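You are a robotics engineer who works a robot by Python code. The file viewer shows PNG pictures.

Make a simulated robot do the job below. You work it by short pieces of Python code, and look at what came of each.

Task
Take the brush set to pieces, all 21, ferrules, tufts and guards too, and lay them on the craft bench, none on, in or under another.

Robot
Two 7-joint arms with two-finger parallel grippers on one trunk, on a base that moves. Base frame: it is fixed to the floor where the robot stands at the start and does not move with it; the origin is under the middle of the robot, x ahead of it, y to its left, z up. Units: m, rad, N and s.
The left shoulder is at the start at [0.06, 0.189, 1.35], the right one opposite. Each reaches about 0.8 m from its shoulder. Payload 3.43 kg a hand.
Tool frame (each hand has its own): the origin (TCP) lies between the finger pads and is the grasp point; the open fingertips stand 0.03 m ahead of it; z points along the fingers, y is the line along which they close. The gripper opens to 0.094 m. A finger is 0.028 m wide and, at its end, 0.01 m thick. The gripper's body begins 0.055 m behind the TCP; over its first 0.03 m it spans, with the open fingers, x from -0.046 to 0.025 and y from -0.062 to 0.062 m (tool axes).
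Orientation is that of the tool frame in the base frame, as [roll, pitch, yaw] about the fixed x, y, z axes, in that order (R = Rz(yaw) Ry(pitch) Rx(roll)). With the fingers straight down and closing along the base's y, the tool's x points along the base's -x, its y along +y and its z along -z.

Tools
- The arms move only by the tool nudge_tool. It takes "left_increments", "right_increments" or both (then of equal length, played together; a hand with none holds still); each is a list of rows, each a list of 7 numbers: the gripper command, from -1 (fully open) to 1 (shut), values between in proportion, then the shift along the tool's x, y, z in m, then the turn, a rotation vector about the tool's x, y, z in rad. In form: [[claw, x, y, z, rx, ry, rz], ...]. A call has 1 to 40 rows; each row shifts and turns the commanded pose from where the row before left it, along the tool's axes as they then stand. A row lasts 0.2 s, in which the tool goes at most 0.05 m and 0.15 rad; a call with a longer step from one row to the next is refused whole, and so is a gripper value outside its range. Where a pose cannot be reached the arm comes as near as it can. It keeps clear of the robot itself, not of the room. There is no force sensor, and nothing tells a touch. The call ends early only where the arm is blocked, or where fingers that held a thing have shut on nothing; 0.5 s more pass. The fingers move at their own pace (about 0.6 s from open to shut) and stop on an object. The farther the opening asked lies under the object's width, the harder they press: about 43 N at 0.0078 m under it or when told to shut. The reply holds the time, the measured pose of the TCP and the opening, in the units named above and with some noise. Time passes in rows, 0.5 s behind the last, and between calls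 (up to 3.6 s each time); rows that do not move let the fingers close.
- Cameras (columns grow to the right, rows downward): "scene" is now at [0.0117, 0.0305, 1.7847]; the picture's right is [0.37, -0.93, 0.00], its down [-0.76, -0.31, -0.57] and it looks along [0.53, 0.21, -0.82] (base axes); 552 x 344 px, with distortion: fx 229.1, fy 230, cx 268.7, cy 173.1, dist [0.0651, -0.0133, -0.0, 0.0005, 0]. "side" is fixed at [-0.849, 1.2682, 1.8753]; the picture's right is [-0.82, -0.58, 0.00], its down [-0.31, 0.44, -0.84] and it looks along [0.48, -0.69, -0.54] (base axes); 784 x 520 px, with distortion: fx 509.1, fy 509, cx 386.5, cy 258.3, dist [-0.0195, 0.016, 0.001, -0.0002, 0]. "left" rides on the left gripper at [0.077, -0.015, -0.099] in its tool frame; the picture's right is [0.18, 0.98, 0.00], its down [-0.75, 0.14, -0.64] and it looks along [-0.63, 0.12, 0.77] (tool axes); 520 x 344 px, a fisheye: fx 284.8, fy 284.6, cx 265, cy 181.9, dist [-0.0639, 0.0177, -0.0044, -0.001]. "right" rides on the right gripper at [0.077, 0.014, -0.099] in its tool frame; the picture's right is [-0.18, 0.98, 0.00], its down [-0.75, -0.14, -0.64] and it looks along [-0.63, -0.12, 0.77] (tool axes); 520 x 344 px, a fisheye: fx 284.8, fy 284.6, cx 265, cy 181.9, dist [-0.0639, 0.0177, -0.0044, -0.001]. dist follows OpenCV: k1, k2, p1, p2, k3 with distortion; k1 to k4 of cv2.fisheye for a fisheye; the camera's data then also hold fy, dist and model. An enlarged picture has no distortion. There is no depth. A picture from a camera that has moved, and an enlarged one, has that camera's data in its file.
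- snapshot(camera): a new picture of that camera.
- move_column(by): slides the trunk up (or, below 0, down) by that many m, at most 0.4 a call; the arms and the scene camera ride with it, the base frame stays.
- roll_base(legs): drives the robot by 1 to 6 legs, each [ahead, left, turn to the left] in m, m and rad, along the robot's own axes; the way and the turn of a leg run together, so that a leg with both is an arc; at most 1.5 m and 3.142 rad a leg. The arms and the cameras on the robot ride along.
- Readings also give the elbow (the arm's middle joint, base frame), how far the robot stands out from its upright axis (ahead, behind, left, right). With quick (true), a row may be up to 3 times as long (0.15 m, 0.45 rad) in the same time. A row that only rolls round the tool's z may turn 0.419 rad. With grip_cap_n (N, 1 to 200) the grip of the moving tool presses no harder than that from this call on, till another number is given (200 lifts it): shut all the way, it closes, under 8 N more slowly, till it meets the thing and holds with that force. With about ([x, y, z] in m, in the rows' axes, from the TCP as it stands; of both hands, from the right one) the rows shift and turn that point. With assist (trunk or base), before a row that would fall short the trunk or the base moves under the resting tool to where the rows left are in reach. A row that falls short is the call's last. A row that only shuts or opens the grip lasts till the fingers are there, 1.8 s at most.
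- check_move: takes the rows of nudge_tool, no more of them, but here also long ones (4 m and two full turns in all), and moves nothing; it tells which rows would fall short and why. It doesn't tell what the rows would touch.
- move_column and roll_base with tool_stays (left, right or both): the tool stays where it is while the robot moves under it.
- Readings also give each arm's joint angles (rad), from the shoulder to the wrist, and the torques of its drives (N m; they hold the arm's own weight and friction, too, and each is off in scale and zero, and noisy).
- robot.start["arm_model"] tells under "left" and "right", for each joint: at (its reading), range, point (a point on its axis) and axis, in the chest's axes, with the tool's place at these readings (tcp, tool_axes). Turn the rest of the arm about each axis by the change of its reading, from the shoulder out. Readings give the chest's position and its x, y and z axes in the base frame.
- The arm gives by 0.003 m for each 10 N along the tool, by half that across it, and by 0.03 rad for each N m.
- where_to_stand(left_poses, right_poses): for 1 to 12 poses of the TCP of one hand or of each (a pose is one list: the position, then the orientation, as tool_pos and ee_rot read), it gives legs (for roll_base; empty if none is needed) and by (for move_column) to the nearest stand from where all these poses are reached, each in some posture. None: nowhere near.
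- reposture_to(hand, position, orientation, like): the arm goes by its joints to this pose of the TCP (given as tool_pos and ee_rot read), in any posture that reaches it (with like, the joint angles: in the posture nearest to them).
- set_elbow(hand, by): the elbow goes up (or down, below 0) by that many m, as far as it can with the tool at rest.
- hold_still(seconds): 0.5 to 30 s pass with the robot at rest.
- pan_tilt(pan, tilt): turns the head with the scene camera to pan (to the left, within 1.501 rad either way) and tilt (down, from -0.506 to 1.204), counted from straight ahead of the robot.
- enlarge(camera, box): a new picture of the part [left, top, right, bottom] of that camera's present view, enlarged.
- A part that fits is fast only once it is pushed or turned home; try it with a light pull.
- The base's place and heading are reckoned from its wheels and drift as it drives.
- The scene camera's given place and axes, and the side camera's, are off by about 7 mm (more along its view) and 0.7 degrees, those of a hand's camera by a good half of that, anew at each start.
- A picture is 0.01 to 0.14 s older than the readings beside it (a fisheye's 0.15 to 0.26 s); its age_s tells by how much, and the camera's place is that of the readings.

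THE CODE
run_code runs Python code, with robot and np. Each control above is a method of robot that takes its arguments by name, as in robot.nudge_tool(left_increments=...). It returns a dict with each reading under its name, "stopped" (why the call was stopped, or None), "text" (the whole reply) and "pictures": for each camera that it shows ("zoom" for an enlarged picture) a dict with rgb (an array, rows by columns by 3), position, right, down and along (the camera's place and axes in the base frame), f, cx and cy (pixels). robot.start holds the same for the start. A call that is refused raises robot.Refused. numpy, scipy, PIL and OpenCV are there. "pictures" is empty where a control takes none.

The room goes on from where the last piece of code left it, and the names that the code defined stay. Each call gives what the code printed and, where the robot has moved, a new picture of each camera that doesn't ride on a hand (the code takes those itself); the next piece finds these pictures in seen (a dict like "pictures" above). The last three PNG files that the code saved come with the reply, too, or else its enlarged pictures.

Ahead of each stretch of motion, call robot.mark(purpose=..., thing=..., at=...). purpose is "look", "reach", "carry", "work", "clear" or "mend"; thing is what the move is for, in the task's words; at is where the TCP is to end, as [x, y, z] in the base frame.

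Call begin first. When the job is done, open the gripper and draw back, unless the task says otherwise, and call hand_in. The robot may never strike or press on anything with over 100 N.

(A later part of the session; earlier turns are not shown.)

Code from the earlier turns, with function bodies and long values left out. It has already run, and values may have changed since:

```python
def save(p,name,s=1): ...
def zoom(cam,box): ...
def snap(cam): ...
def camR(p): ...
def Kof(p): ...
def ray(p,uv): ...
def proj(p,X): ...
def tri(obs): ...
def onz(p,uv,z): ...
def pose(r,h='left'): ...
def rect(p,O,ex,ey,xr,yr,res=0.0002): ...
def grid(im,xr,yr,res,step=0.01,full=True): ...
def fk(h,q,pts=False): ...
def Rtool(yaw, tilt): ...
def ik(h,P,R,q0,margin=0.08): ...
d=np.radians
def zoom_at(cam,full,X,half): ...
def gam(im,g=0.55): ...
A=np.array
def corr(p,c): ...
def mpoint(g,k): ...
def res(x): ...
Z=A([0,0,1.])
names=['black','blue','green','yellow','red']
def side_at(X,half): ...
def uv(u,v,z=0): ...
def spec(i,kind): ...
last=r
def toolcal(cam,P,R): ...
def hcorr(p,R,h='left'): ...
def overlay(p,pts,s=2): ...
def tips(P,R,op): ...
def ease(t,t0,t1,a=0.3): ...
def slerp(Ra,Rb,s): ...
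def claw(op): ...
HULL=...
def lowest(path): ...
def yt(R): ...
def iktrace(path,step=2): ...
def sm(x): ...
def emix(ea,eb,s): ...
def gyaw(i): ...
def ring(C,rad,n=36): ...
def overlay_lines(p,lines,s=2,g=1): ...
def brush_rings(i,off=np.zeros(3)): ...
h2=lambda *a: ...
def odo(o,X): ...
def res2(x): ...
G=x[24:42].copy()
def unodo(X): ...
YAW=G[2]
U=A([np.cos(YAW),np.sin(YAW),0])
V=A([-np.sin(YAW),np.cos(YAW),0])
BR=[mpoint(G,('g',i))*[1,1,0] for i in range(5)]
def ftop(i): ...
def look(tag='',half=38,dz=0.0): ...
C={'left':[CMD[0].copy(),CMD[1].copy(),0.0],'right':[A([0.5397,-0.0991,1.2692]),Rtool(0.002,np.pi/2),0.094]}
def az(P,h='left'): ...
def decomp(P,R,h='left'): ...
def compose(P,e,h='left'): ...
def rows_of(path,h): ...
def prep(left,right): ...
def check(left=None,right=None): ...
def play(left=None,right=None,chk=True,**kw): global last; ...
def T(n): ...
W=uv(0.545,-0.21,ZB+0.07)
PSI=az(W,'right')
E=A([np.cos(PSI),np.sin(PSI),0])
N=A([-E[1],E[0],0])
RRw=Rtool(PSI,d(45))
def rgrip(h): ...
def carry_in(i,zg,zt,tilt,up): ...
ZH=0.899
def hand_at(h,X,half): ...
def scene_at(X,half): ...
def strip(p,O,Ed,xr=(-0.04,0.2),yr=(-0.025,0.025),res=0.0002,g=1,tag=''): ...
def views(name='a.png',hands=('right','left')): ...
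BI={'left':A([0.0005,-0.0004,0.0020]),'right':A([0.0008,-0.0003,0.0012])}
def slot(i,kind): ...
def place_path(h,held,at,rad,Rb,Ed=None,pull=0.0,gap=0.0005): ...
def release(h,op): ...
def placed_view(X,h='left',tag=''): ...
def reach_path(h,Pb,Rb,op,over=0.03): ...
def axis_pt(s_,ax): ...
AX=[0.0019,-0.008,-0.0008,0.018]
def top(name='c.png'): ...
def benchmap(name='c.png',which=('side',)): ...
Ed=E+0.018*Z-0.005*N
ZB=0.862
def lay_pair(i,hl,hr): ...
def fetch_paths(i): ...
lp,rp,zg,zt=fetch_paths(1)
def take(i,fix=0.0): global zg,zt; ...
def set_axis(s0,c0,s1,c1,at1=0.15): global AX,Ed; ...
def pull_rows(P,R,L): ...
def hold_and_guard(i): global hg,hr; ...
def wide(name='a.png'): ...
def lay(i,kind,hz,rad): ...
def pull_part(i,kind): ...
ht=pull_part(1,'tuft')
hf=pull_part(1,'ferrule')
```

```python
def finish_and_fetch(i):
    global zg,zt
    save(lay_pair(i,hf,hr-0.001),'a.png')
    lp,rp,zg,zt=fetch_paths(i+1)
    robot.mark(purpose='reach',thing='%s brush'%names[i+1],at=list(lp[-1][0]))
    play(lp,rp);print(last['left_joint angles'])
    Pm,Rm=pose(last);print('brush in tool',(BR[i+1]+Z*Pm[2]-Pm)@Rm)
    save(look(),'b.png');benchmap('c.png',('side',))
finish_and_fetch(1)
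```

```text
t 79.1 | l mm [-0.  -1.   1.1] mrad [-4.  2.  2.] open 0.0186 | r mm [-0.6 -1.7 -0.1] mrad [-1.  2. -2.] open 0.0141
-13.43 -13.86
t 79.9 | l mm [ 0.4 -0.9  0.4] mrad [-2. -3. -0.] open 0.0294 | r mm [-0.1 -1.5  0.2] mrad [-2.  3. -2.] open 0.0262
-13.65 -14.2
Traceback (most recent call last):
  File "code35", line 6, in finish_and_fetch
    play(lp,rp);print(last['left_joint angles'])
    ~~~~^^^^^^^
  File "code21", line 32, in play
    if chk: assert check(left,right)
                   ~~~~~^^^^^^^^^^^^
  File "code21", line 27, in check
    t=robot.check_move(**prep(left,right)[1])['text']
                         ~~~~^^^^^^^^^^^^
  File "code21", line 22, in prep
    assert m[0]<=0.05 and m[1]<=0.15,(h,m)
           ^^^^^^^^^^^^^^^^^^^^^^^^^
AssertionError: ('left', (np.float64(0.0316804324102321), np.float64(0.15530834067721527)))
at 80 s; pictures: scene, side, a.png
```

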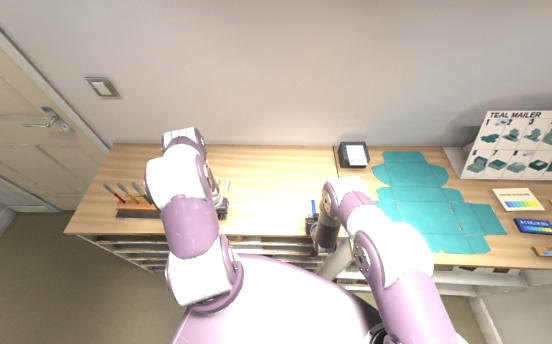

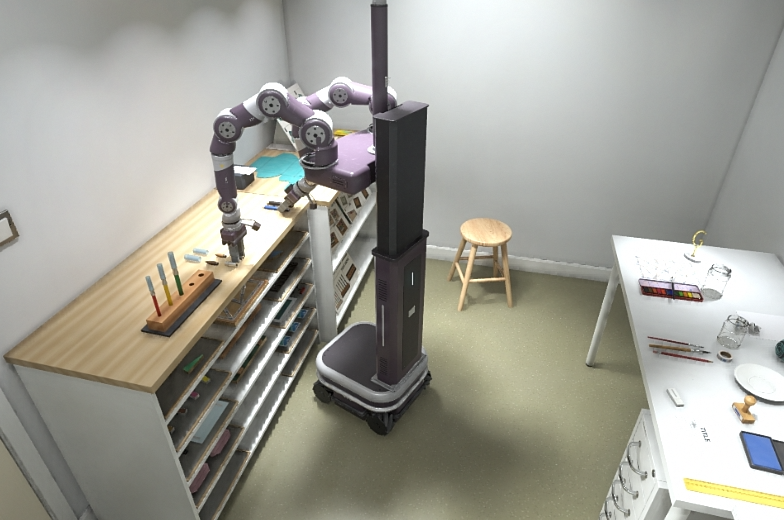

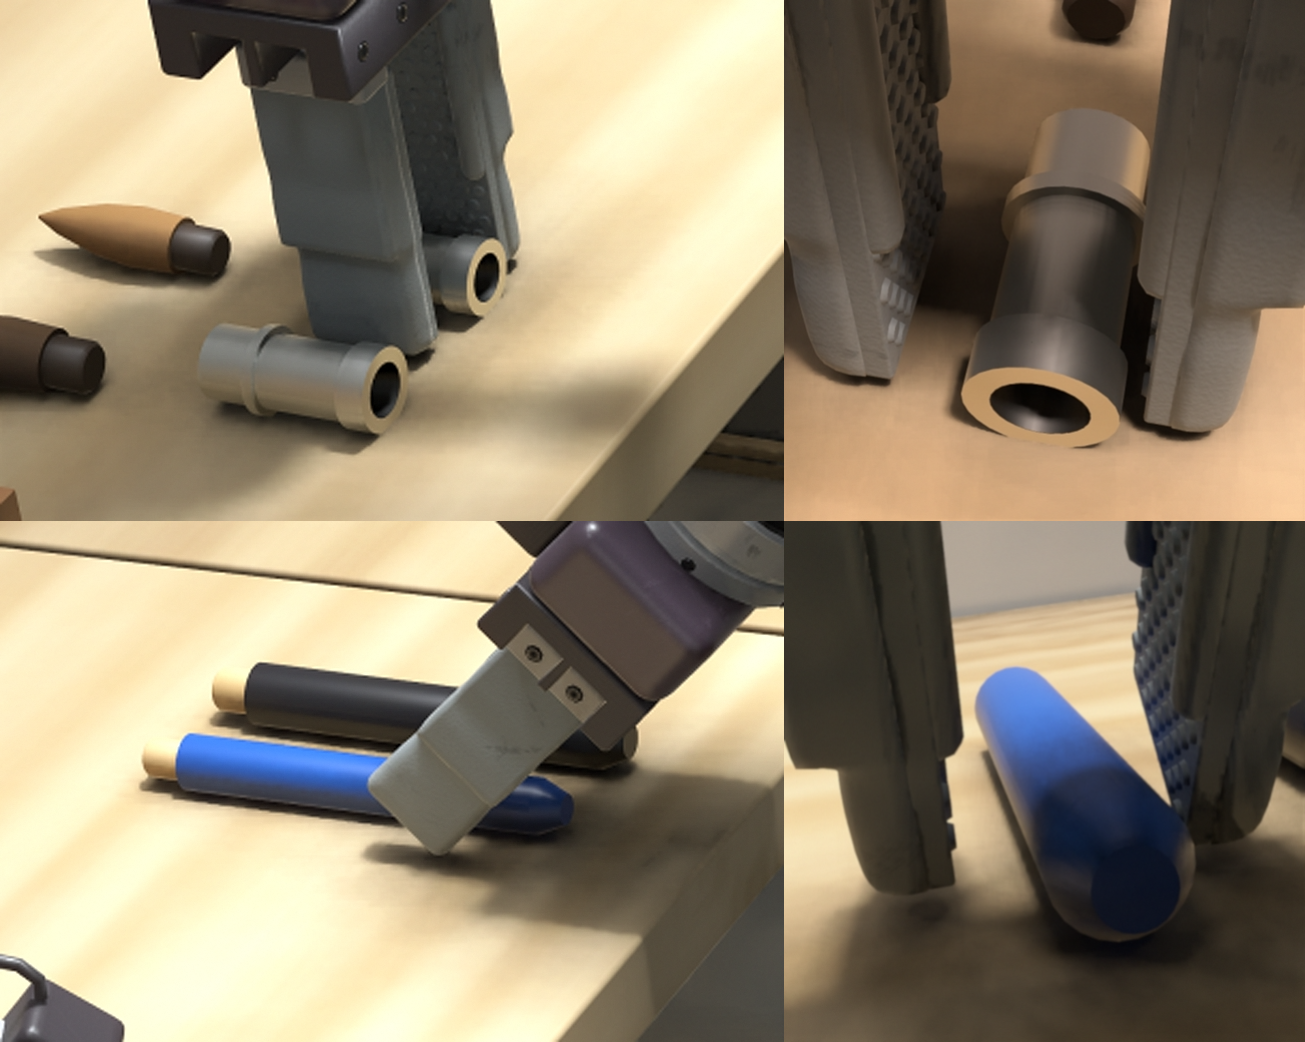

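```python
def rate_ok(p,h):
    a=A(rows_of(p,h));return np.linalg.norm(a[:,1:4],axis=1).max()<=0.049 and np.linalg.norm(a[:,4:],axis=1).max()<=0.148
def fetch_paths(i):
    dh=0.018-0.002*i;zg=(ftop(i)-0.012+G[10+i])/2+0.0015;zt=0.029-max(dh/2+0.0017-0.0028,0.005)
    Rb=Rtool(gyaw(i),0.0);Pb=BR[i]+Z*zg-Rb[:,2]*zt-A([0.0,-0.0004,0.001]);back=Rb[:,2]*0.05
    Pa,Ra,oa=C['left'];ea,eb=decomp(Pa,Ra),decomp(Pb,Rb);D=Pb-back-Pa;op=dh+0.022
    for n in range(20,32):
        lp=[]
        for t in T(n)*20/n:
            p=Pa+D*A([ease(t,0.5,3.2),ease(t,0.5,3.2),ease(t,0,2.2)])+back*ease(t,2.8,4.0,0.5)
            lp.append((p,compose(p,emix(ea,eb,ease(t,0.45,3.6,0.2))),oa if t<0.9 else op))
        if rate_ok(lp,'left'): break
    lp+=[lp[-1]]
    for p,R,o_ in lp:
        for X in list(HULL@R.T+p)+tips(p,R,o_+0.02):
            if X@V>0.235 and 0.565<X@U<0.645: assert X[2]>0.92,X
    Pa,Ra,oa=C['right'];Pr=W-RRw@rgrip(0.008)-RRw[:,2]*0.055;rp=[]
    for t in T(12):
        rp.append((Pa+(Pr-Pa)*A([ease(t,0.5,2.4),ease(t,0.5,2.4),ease(t,0,1.4)]),slerp(Ra,RRw,ease(t,0.5,2.4)),oa if t<0.9 else dh+0.024))
    return lp,rp,zg,zt
def carry_in(i,zg,zt,tilt,up):
    Pa,Ra,_=C['left'];Rb=Rtool(PSI,np.pi/2+tilt);Pb=W+E*(zg-ZH)-Rb[:,2]*(zt-0.002)
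    ea,eb=decomp(Pa,Ra),decomp(Pb,Rb);t0=0.2+up/0.06
    for n in range(21,36):
        t1=n*0.2;path=[]
        for t in T(n):
            p=Pa+Z*(up+0.012)*ease(t,0,t0+0.4)+(Pb-Pa-Z*(up+0.012))*A([ease(t,t0,t1,0.22),ease(t,t0,t1,0.22),ease(t,t0+0.25*(t1-t0),t1)])
            path.append((p,compose(p,emix(ea,eb,ease(t,t0,t1,0.2))),0.0))
        if rate_ok(path,'left'): break
    et=Ra.T@(BR[i]+Z*0.871-Pa)
    for p,R,_ in path[5:]:
        X=p+R@et;assert X[2]>0.917,X
    return path
def fetch(i):
    lp,rp,_,_=fetch_paths(i)
    robot.mark(purpose='reach',thing='%s brush'%names[i],at=list(lp[-1][0]))
    play(lp,rp);print(last['left_joint angles'])
    Pm,Rm=pose(last);print('brush in tool',(BR[i]+Z*Pm[2]-Pm)@Rm)
    save(look(),'b.png');benchmap('c.png',('side',))
fetch(2)
```

```text
t 84.4 | l mm [-0.5  0.5 -0.6] mrad [ 2. -1.  6.] open 0.0368 | r mm [-0.  -0.7 -0.2] mrad [-4.  3. -4.] open 0.0380
[1.278, 1.005, 1.244, 0.801, -0.166, -1.485, 0.014]
brush in tool [ 0.     -0.001   0.0225]
at 84 s; pictures: scene, side, b.png, c.png
```

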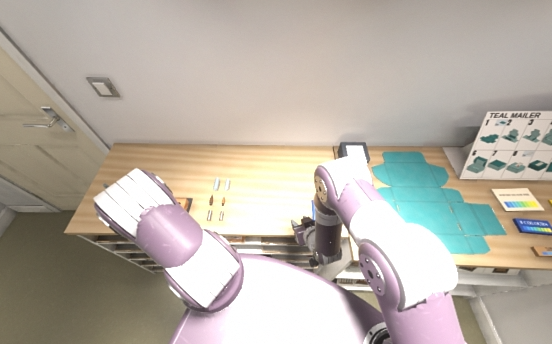

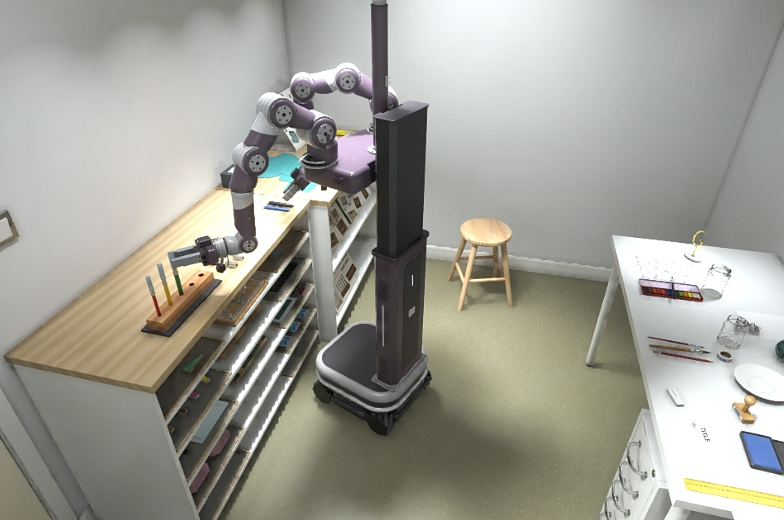

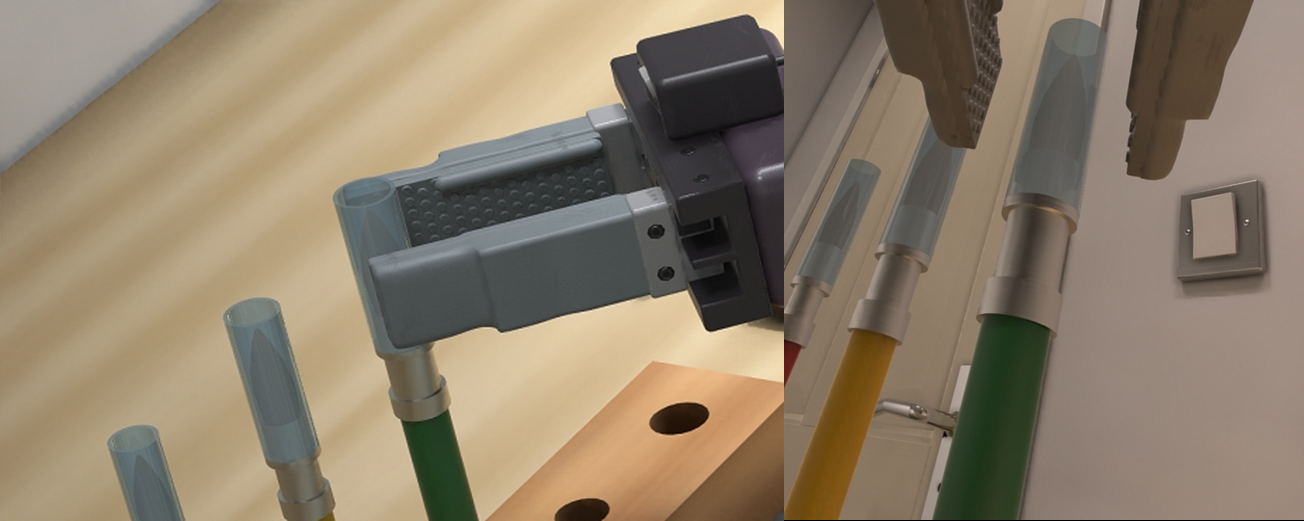

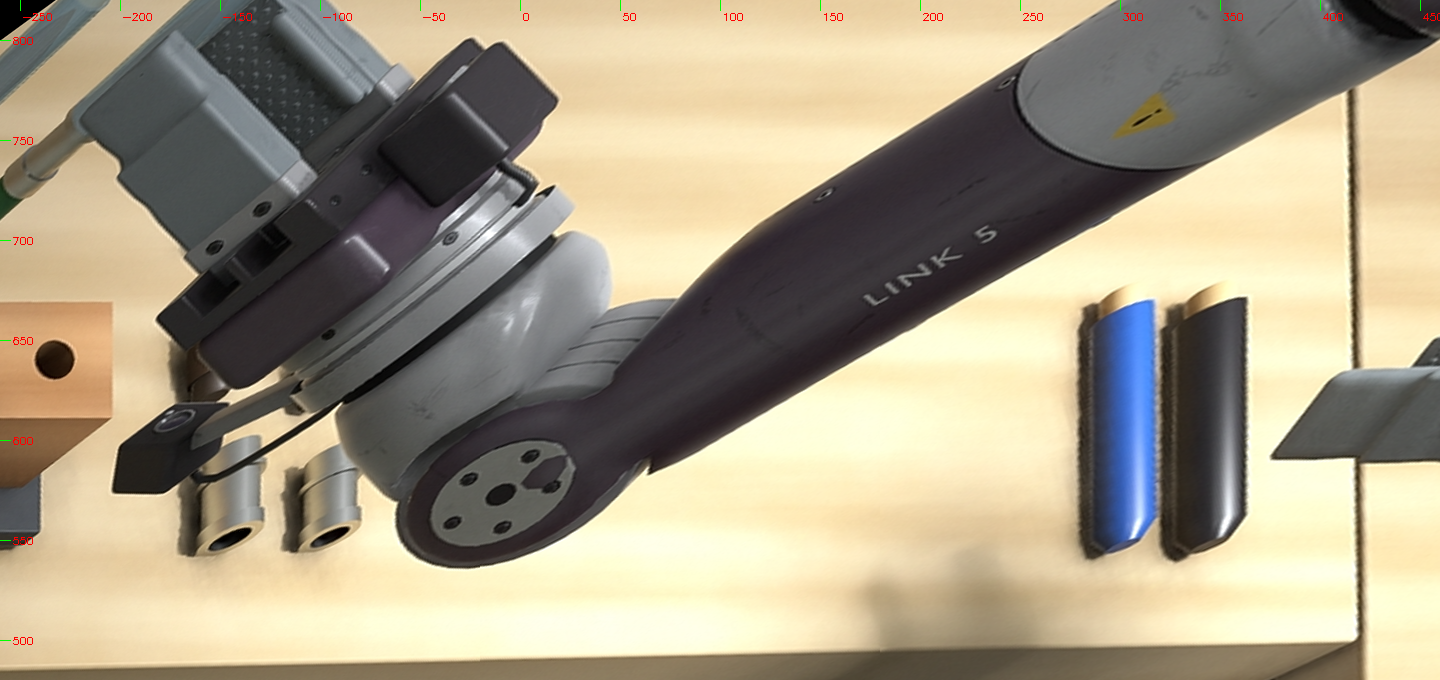

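```python
take(2)
```

```text
t 85.8 | l mm [-0.4  0.4 -0.4] mrad [-2. -2.  1.] open 0.0173 | r mm [-0.  -0.6 -0.2] mrad [-4.  3. -4.] open 0.0380
in hand [-0.     -0.0008  0.0226] 1.0374710168502677
t 90.5 | l mm [-0.8  0.6  2. ] mrad [-2. -2.  1.] open 0.0173 | r mm [ 0.2 -1.  -0.2] mrad [-3.  4. -3.] open 0.0380
at 90 s; pictures: scene, side, a.png, b.png
```

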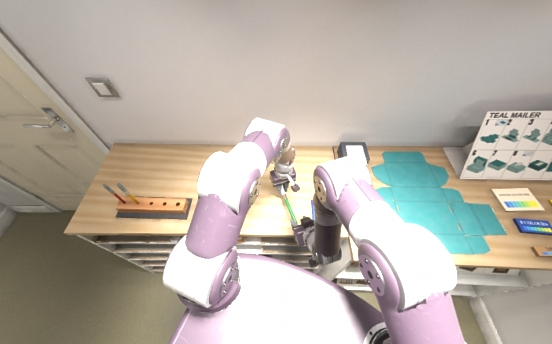

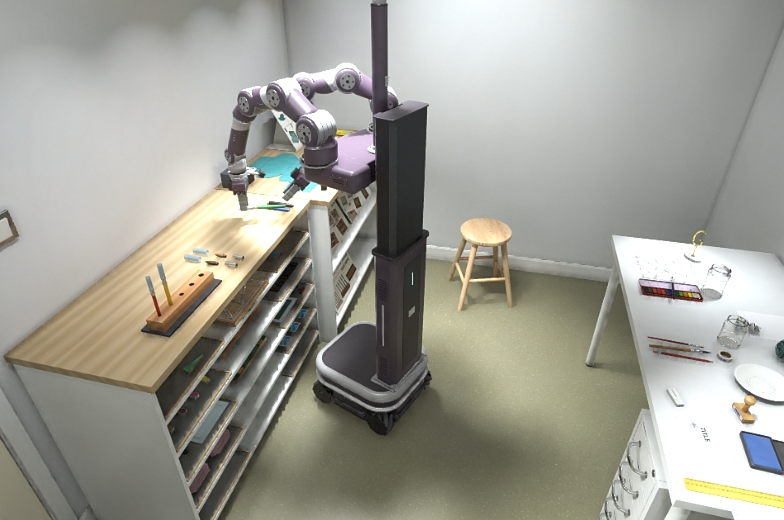

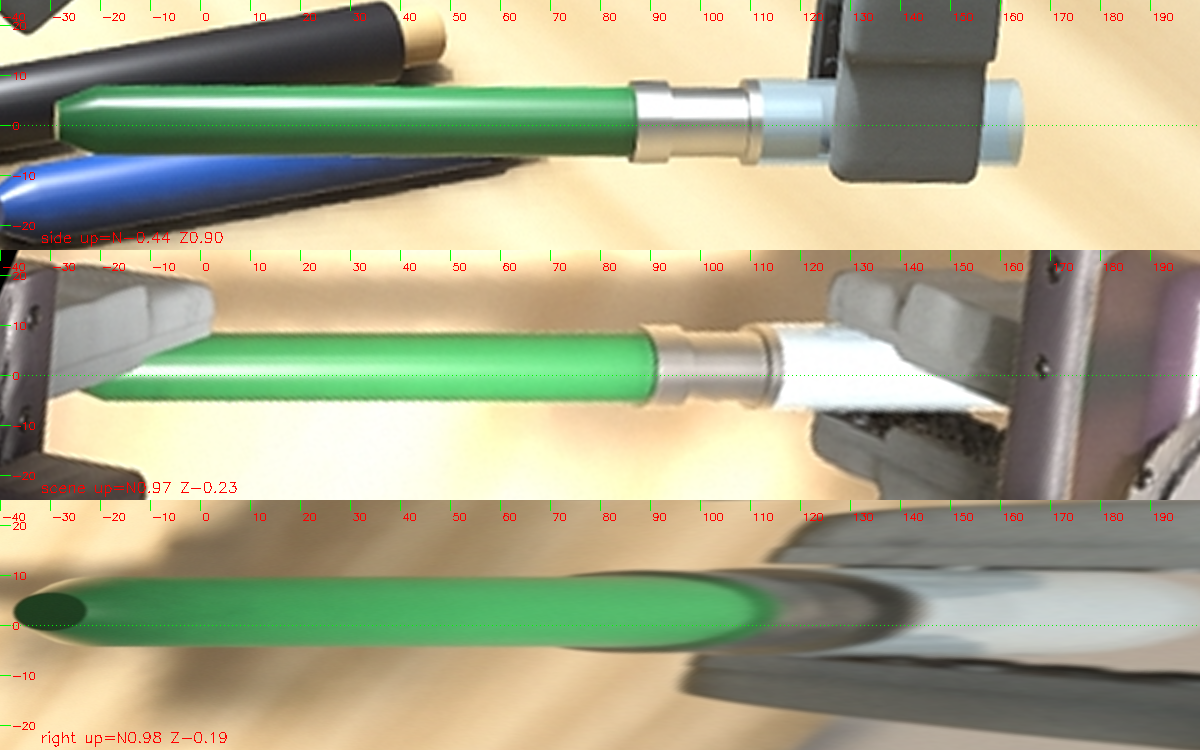

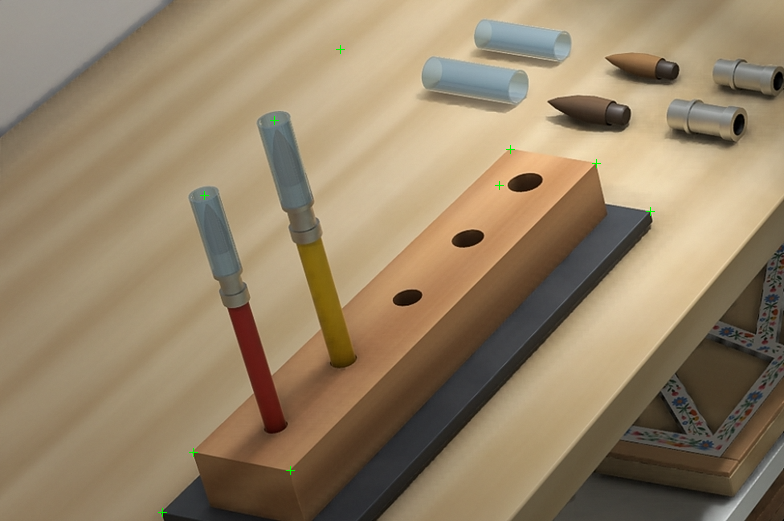

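```python
set_axis(0.9,1.6,0.5,1.6)
hold_and_guard(2);wide()
```

```text
[np.float64(0.0021339725317439757), np.float64(-0.0007946791051222264), np.float64(0.0008432754599637215), np.float64(-0.0033514727476893842)]
t 92.1 | l mm [-1.   0.7  1.7] mrad [-1.  1. -3.] open 0.0173 | r mm [-1.1 -0.9  1.1] mrad [-5.  1.  3.] open 0.0124
hg 0.023424425465827826 hr 0.00799500517727747
t 94.0 | l mm [-0.2  1.8  1.6] mrad [-2. -3.  6.] open 0.0173 | r mm [-1.4 -0.6  1. ] mrad [-5.  1.  0.] open 0.0122
at 94 s; pictures: scene, side, a.png
```

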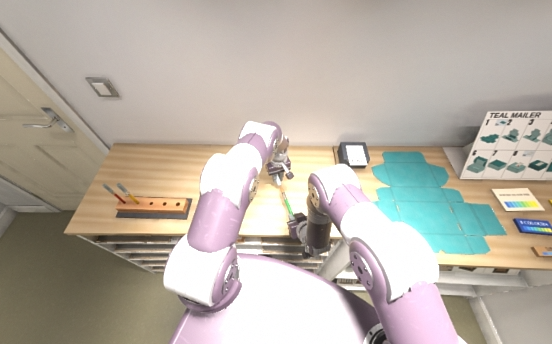

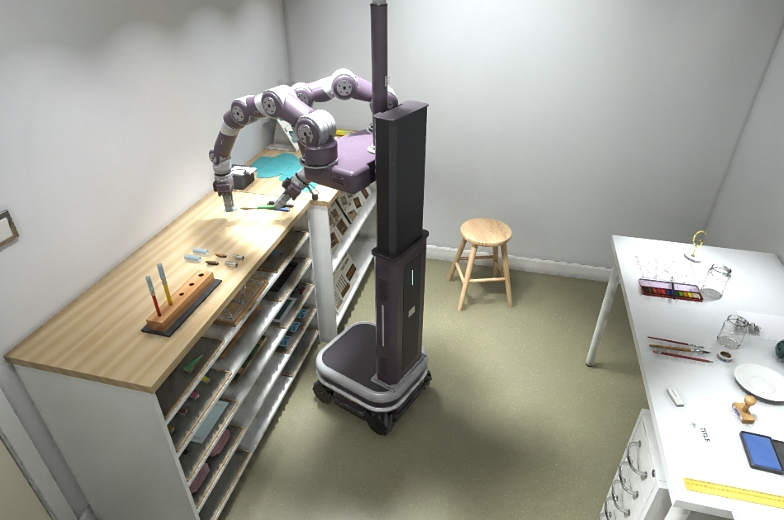

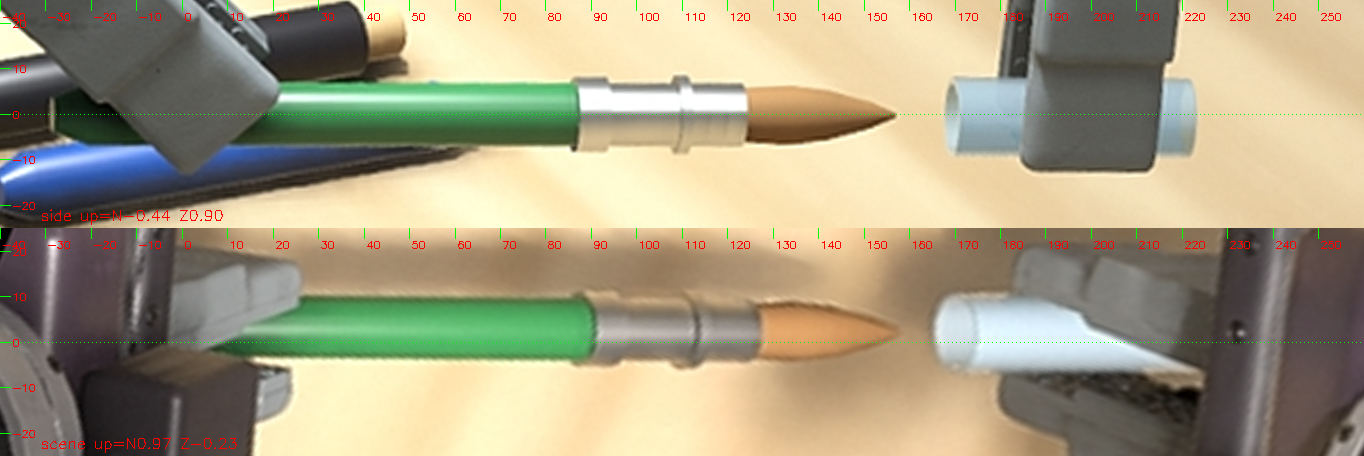

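```python
def pull_part(i,kind,s_):
    dia=0.0166-0.0019*i if kind=='tuft' else 0.021-0.002*i
    R=Rtool(PSI+AX[1],np.pi/2-AX[3]);Xg=axis_pt(s_,AX);Pb=Xg-R[:,2]*(0.029-max(0.005,dia/2-0.002))-BI['left'];op=dia+0.017
    robot.mark(purpose='reach',thing='%s of the %s brush'%(kind,names[i]),at=list(Pb))
    play(reach_path('left',Pb,R,op)+[(Pb,R,op),(Pb,R,0.0)])
    assert abs(last['left_opening']-dia)<0.003
    if kind=='tuft': assert last['left_opening']<dia+0.0003
    P,Rm=pose(last);hz=(Xg-P)@Rm[:,2];print('hz',hz,'s',(P-W)@E)
    robot.mark(purpose='work',thing='%s of the %s brush'%(kind,names[i]),at=list(Pb+Ed*0.024))
    play(pull_rows(Pb,R,0.024));return hz
save(lay(2,'guard',hg,0.0087),'b.png');set_axis(0.2,3.3,-0.2,2.8);ht=pull_part(2,'tuft',0.1235+0.016);wide()
```

```text
t 96.0 | l mm [-0.4  1.6 -0.1] mrad [ 2. -3. -0.] open 0.0173 | r mm [-0.3 -1.  -1. ] mrad [-6. -0.  2.] open 0.0122
t 96.6 | l mm [0.8 0.6 0.8] mrad [ 1. -1. -0.] open 0.0280 | r mm [-0.2 -1.1 -1. ] mrad [-5. -1.  2.] open 0.0122
gap 0.0008 tq -17.6 -17.37
[np.float64(0.003907748121274942), np.float64(-0.004681696467133109), np.float64(0.0009326768592899718), np.float64(-0.005251792346894705)]
t 100.7 | l mm [0.4 1.4 0.3] mrad [-4. -2. -2.] open 0.0120 | r mm [-0.4 -1.2 -0.9] mrad [-5.  2.  9.] open 0.0122
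hz 0.023113808046607096 s 0.1406116764129859
t 102.2 | l mm [-0.6  0.9  1.4] mrad [-3. -2.  1.] open 0.0119 | r mm [-0.2 -1.4 -0.9] mrad [-5.  0.  1.] open 0.0122
at 102 s; pictures: scene, side, b.png, a.png
```

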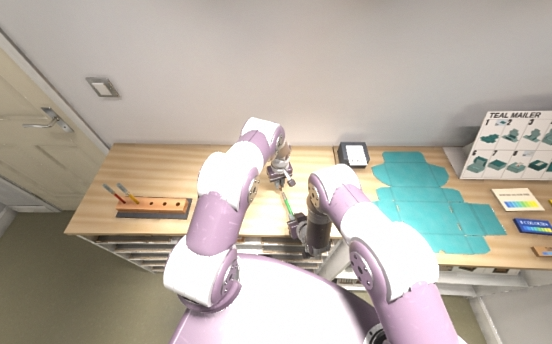

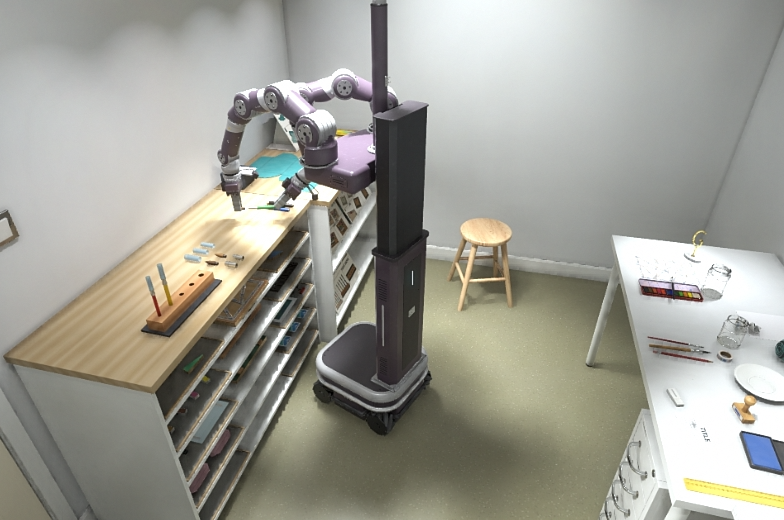

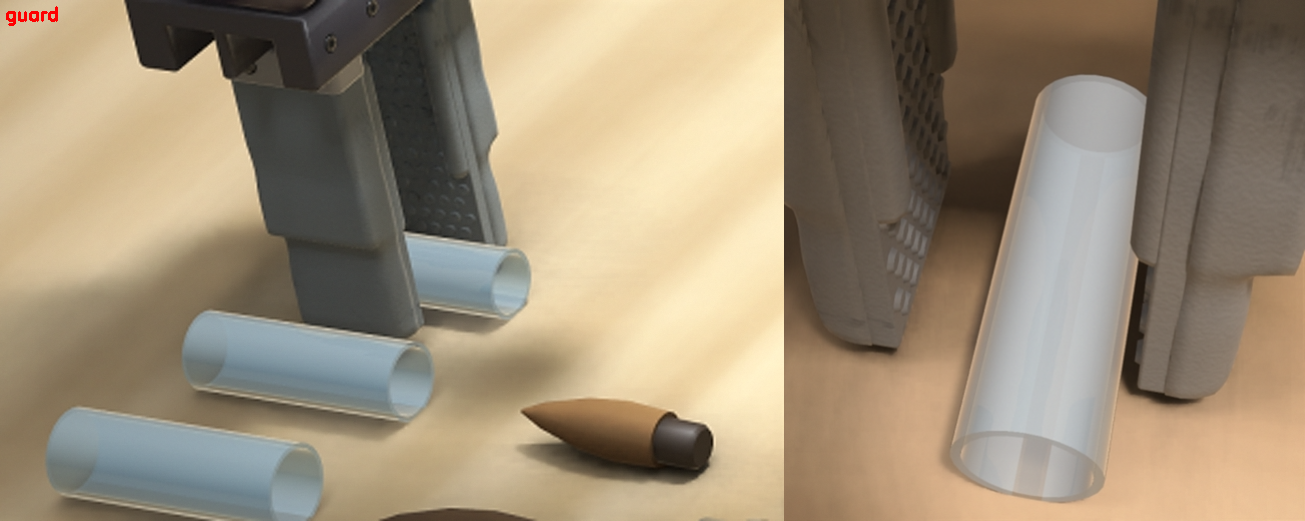

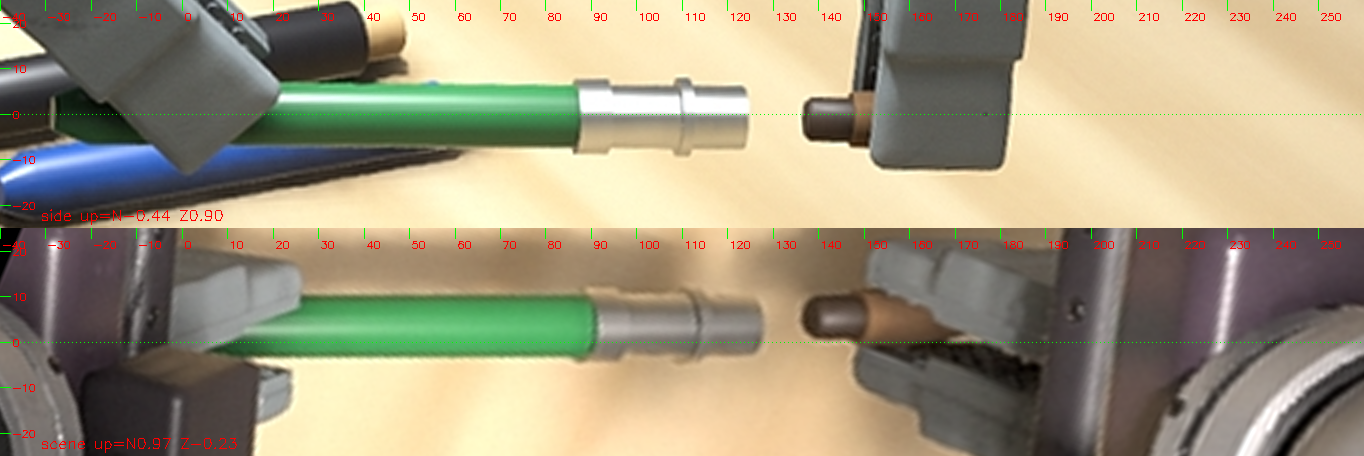

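```python
save(lay(2,'tuft',ht+0.0007,0.0063),'b.png');set_axis(-0.2,3.4,-0.6,3.6);hf=pull_part(2,'ferrule',0.1025);wide()
```

```text
t 104.6 | l mm [ 0.9 -0.1  0.2] mrad [-3. -6. -2.] open 0.0119 | r mm [-0.4 -1.2 -0.9] mrad [-5.  0.  1.] open 0.0122
t 105.1 | l mm [-0.3  1.1  0.5] mrad [-3. -4. -2.] open 0.0238 | r mm [-0.2 -1.1 -1. ] mrad [-5.  0.  1.] open 0.0122
gap 0.0008 tq -14.44 -15.2
[np.float64(0.003905156776366935), np.float64(0.0007601278396821299), np.float64(0.0004869655351127239), np.float64(-0.0025913449080072542)]
t 109.0 | l mm [ 0.7 -0.6 -0. ] mrad [-4.  1.  3.] open 0.0161 | r mm [-0.7 -1.4 -0.9] mrad [-3.  0.  8.] open 0.0122
hz 0.02127777587147715 s 0.10244958423871856
t 110.4 | l mm [0.1 0.6 0.8] mrad [-5.  0. -0.] open 0.0161 | r mm [-0.2 -1.5 -0.9] mrad [-3.  0.  1.] open 0.0122
at 110 s; pictures: scene, side, b.png, a.png
```

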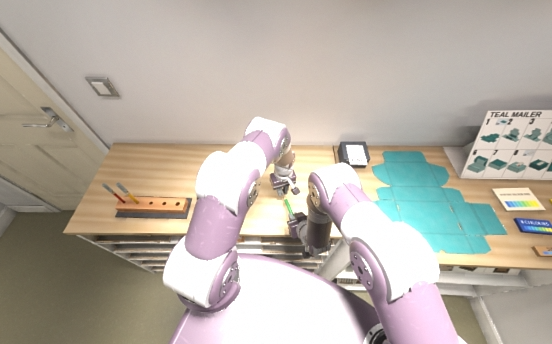

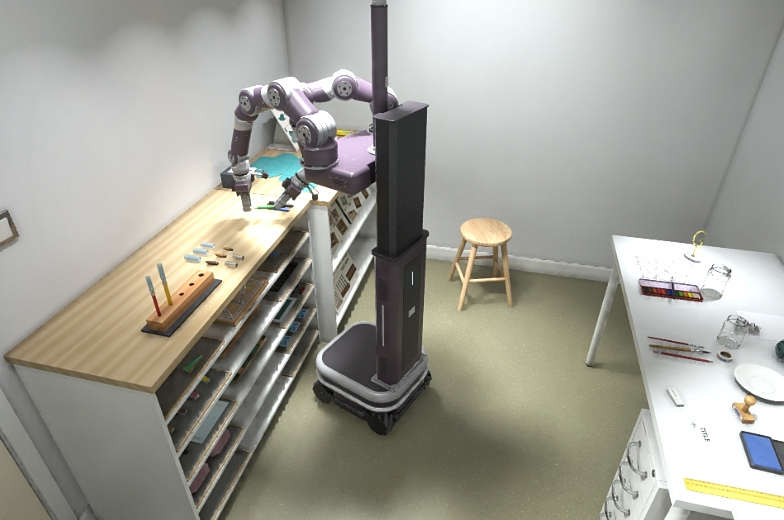

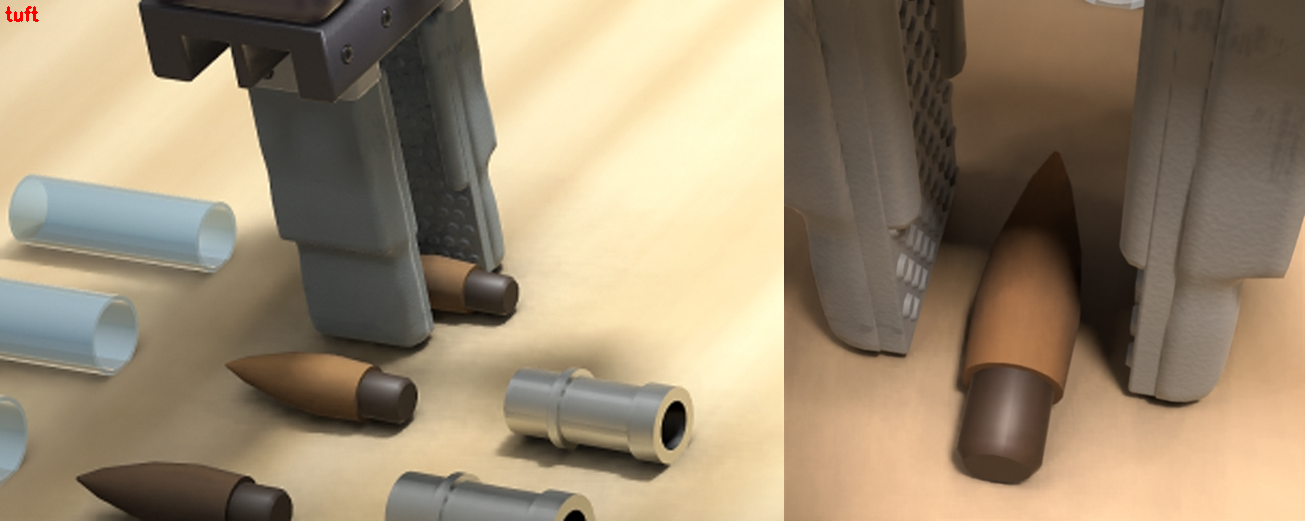

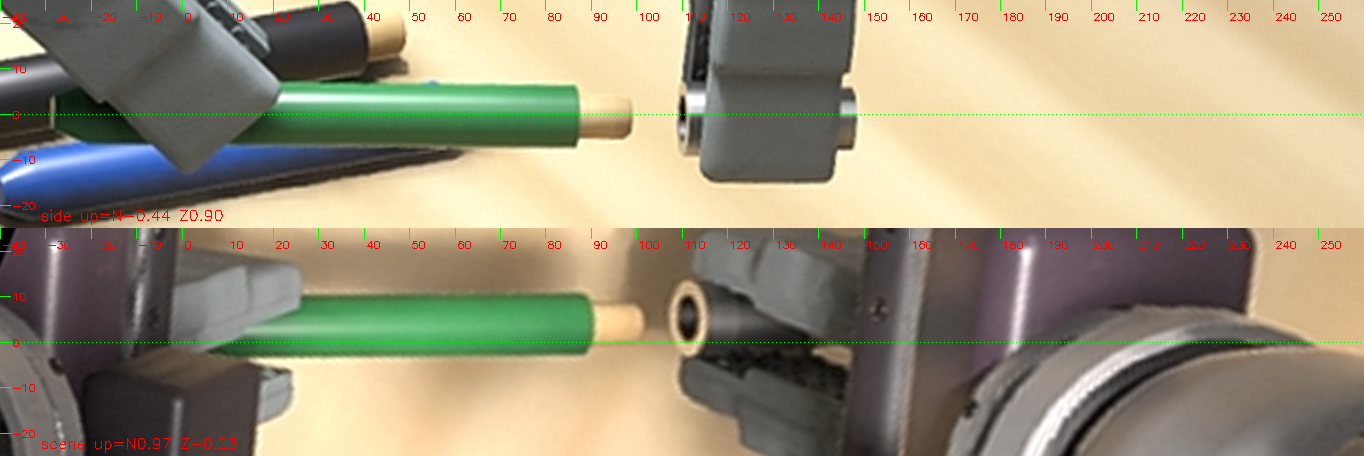

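```python
def lay_pair(i,hl,hr):
    dh=0.018-0.002*i;rad=dh/2+0.0016
    lp=place_path('left',A([-0.004+0.001*i,0,hl]),slot(i,'ferrule'),rad,Rtool(YAW,d(90)),gap=max(0.0008,0.029-hl+0.002-rad))
    rp=[tuple(C['right'])]*2+place_path('right',rgrip(hr),slot(i,'handle'),dh/2,Rtool(YAW,d(45)+AX[3]+0.008),gap=max(0.001,hr+0.0015-dh/2))
    robot.mark(purpose='carry',thing='ferrule and handle of the %s brush'%names[i],at=list(lp[-1][0]))
    play(lp,rp);print(last['left_joint torques'][1],last['right_joint torques'][1])
    robot.mark(purpose='clear',thing='ferrule and handle of the %s brush'%names[i],at=list(lp[-1][0]))
    play([(lp[-1][0],lp[-1][1],dh+0.013)],[(rp[-1][0],rp[-1][1],dh+0.010)],chk=False);print(last['left_joint torques'][1],last['right_joint torques'][1])
    return np.vstack([placed_view(slot(i,'ferrule')+Z*(ZB+0.01)),placed_view(slot(i,'handle')+U*0.02+Z*(ZB+0.01),'right')])
save(lay_pair(2,hf,hr-0.001),'a.png');fetch(3)
```

```text
t 112.6 | l mm [-0.2  0.7 -0.4] mrad [-7. -5.  8.] open 0.0161 | r mm [0.7 0.6 0.4] mrad [-6.  1.  5.] open 0.0122
-13.32 -14.81
t 113.2 | l mm [-0.8 -0.3 -0.2] mrad [-1. -2.  8.] open 0.0267 | r mm [ 1.1 -1.1 -0.4] mrad [2. 7. 4.] open 0.0241
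-13.21 -14.56
t 118.3 | l mm [-0.2  0.7 -2.7] mrad [-1. -0.  1.] open 0.0343 | r mm [-0.2  0.7 -0.1] mrad [-7.  4.  0.] open 0.0362
[1.382, 1.189, 0.922, 0.878, -0.281, -1.426, 0.042]
brush in tool [-0.     -0.0007  0.0231]
at 118 s; pictures: scene, side, a.png, b.png, c.png
```

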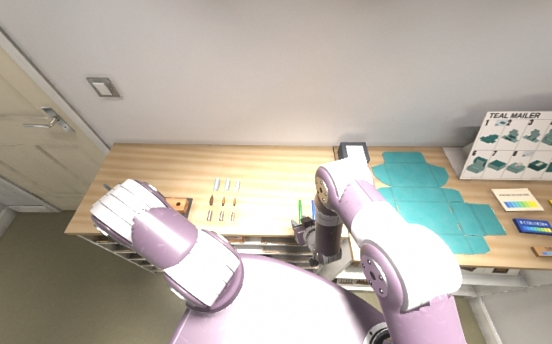

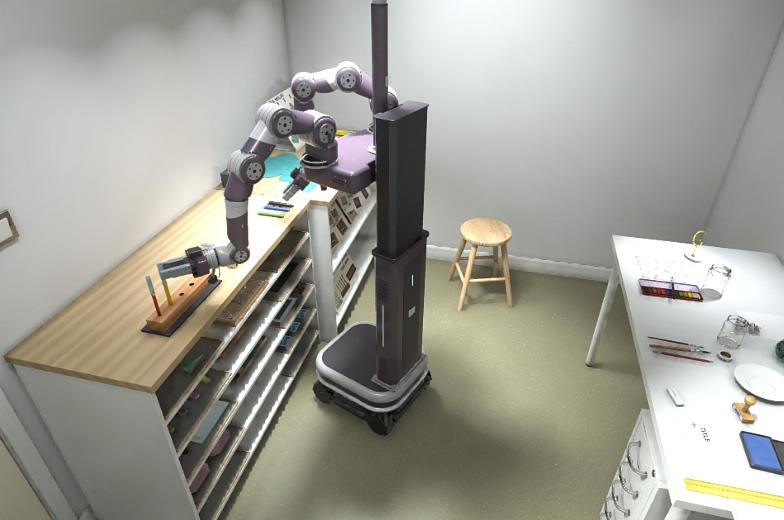

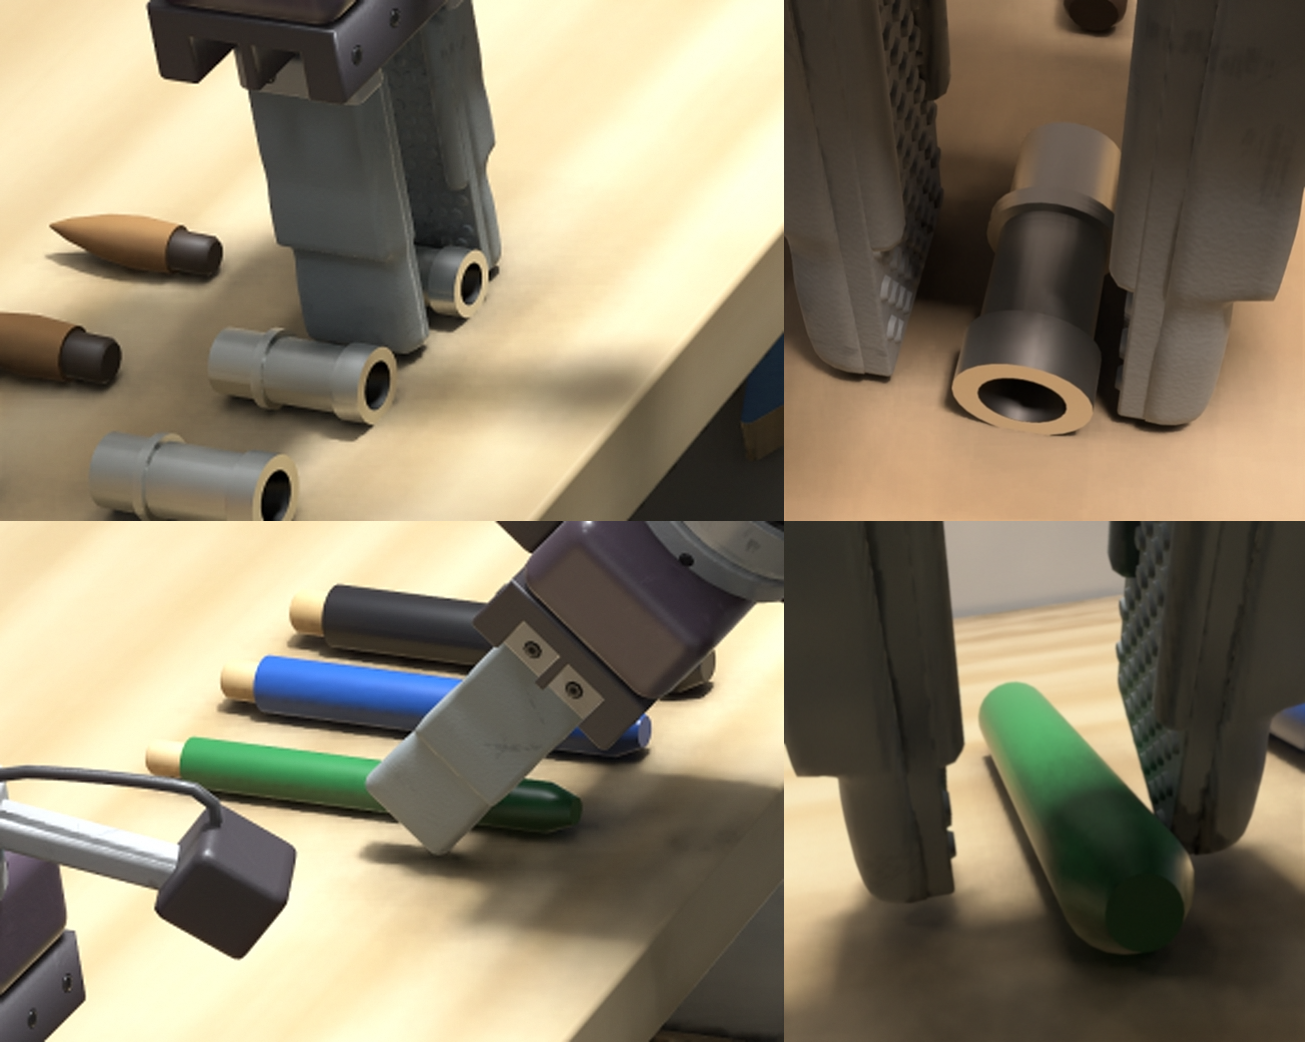

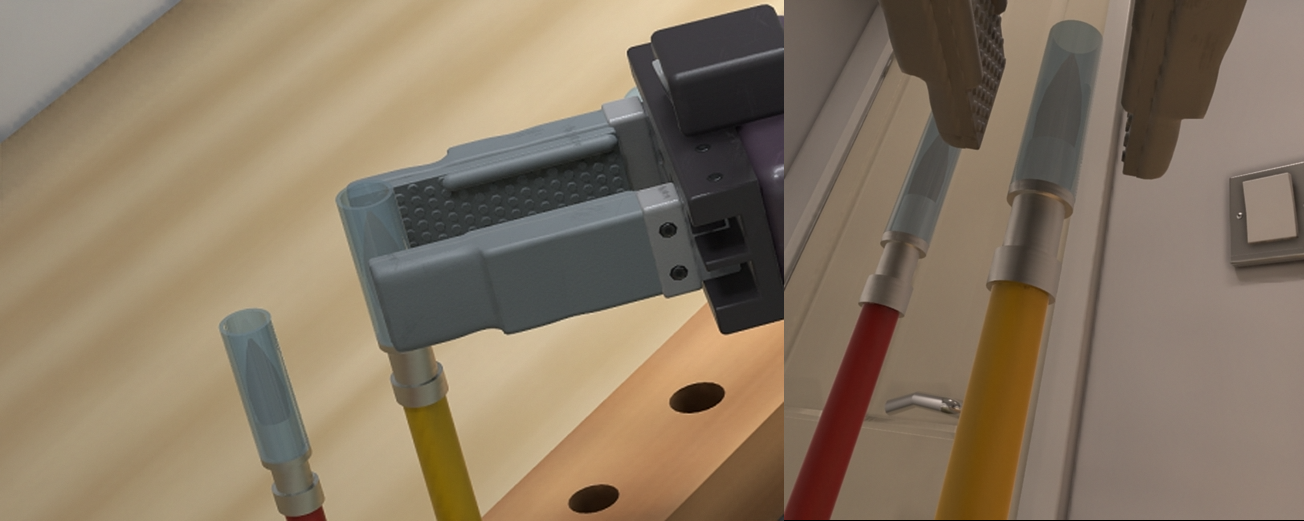

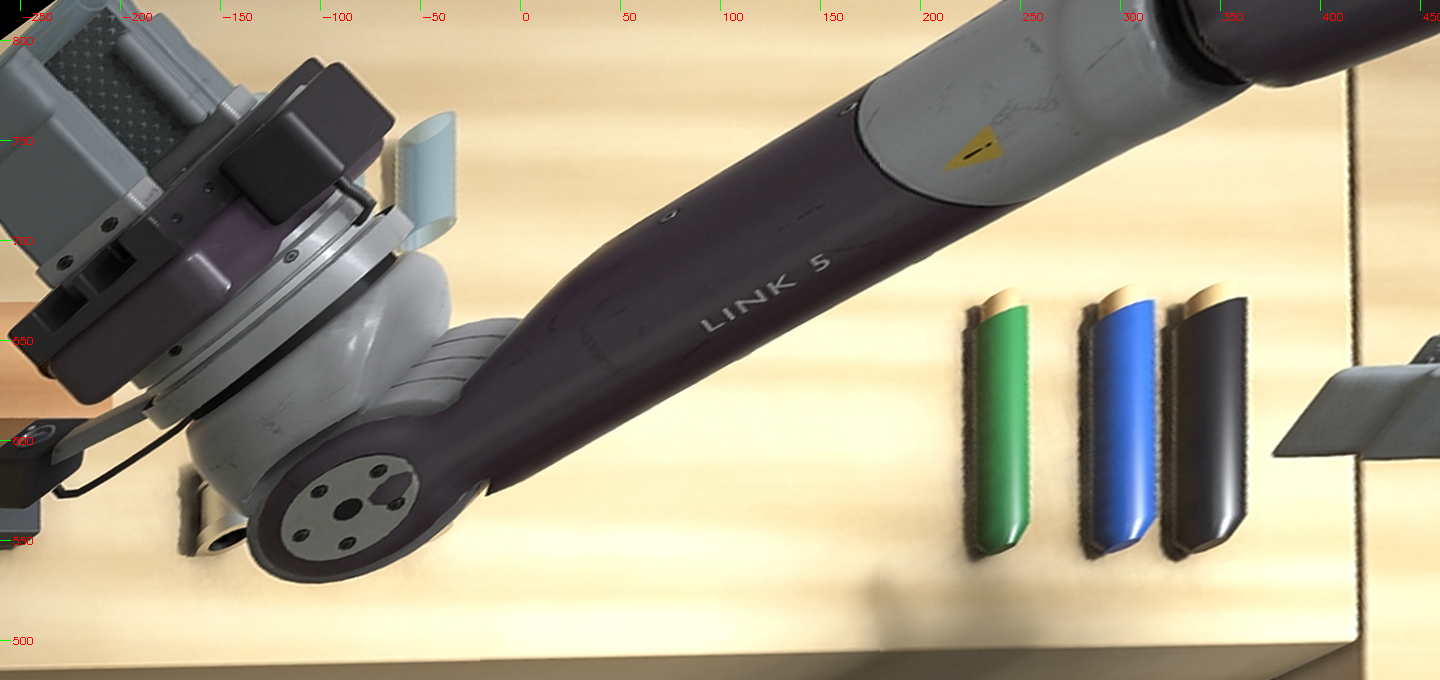

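```python
take(3);benchmap('c.png')
```

```text
t 119.7 | l mm [-0.6  0.6 -2.5] mrad [-1. -4. -2.] open 0.0148 | r mm [-0.3  0.5  0. ] mrad [-5.  2.  0.] open 0.0362
in hand [ 0.     -0.001   0.0234] 1.0303253832491823
t 125.2 | l mm [-0.7 -0.1  0.8] mrad [ 3. -3.  4.] open 0.0148 | r mm [ 0.2  0.4 -0.1] mrad [-5.  4.  1.] open 0.0362
at 125 s; pictures: scene, side, a.png, b.png, c.png
```

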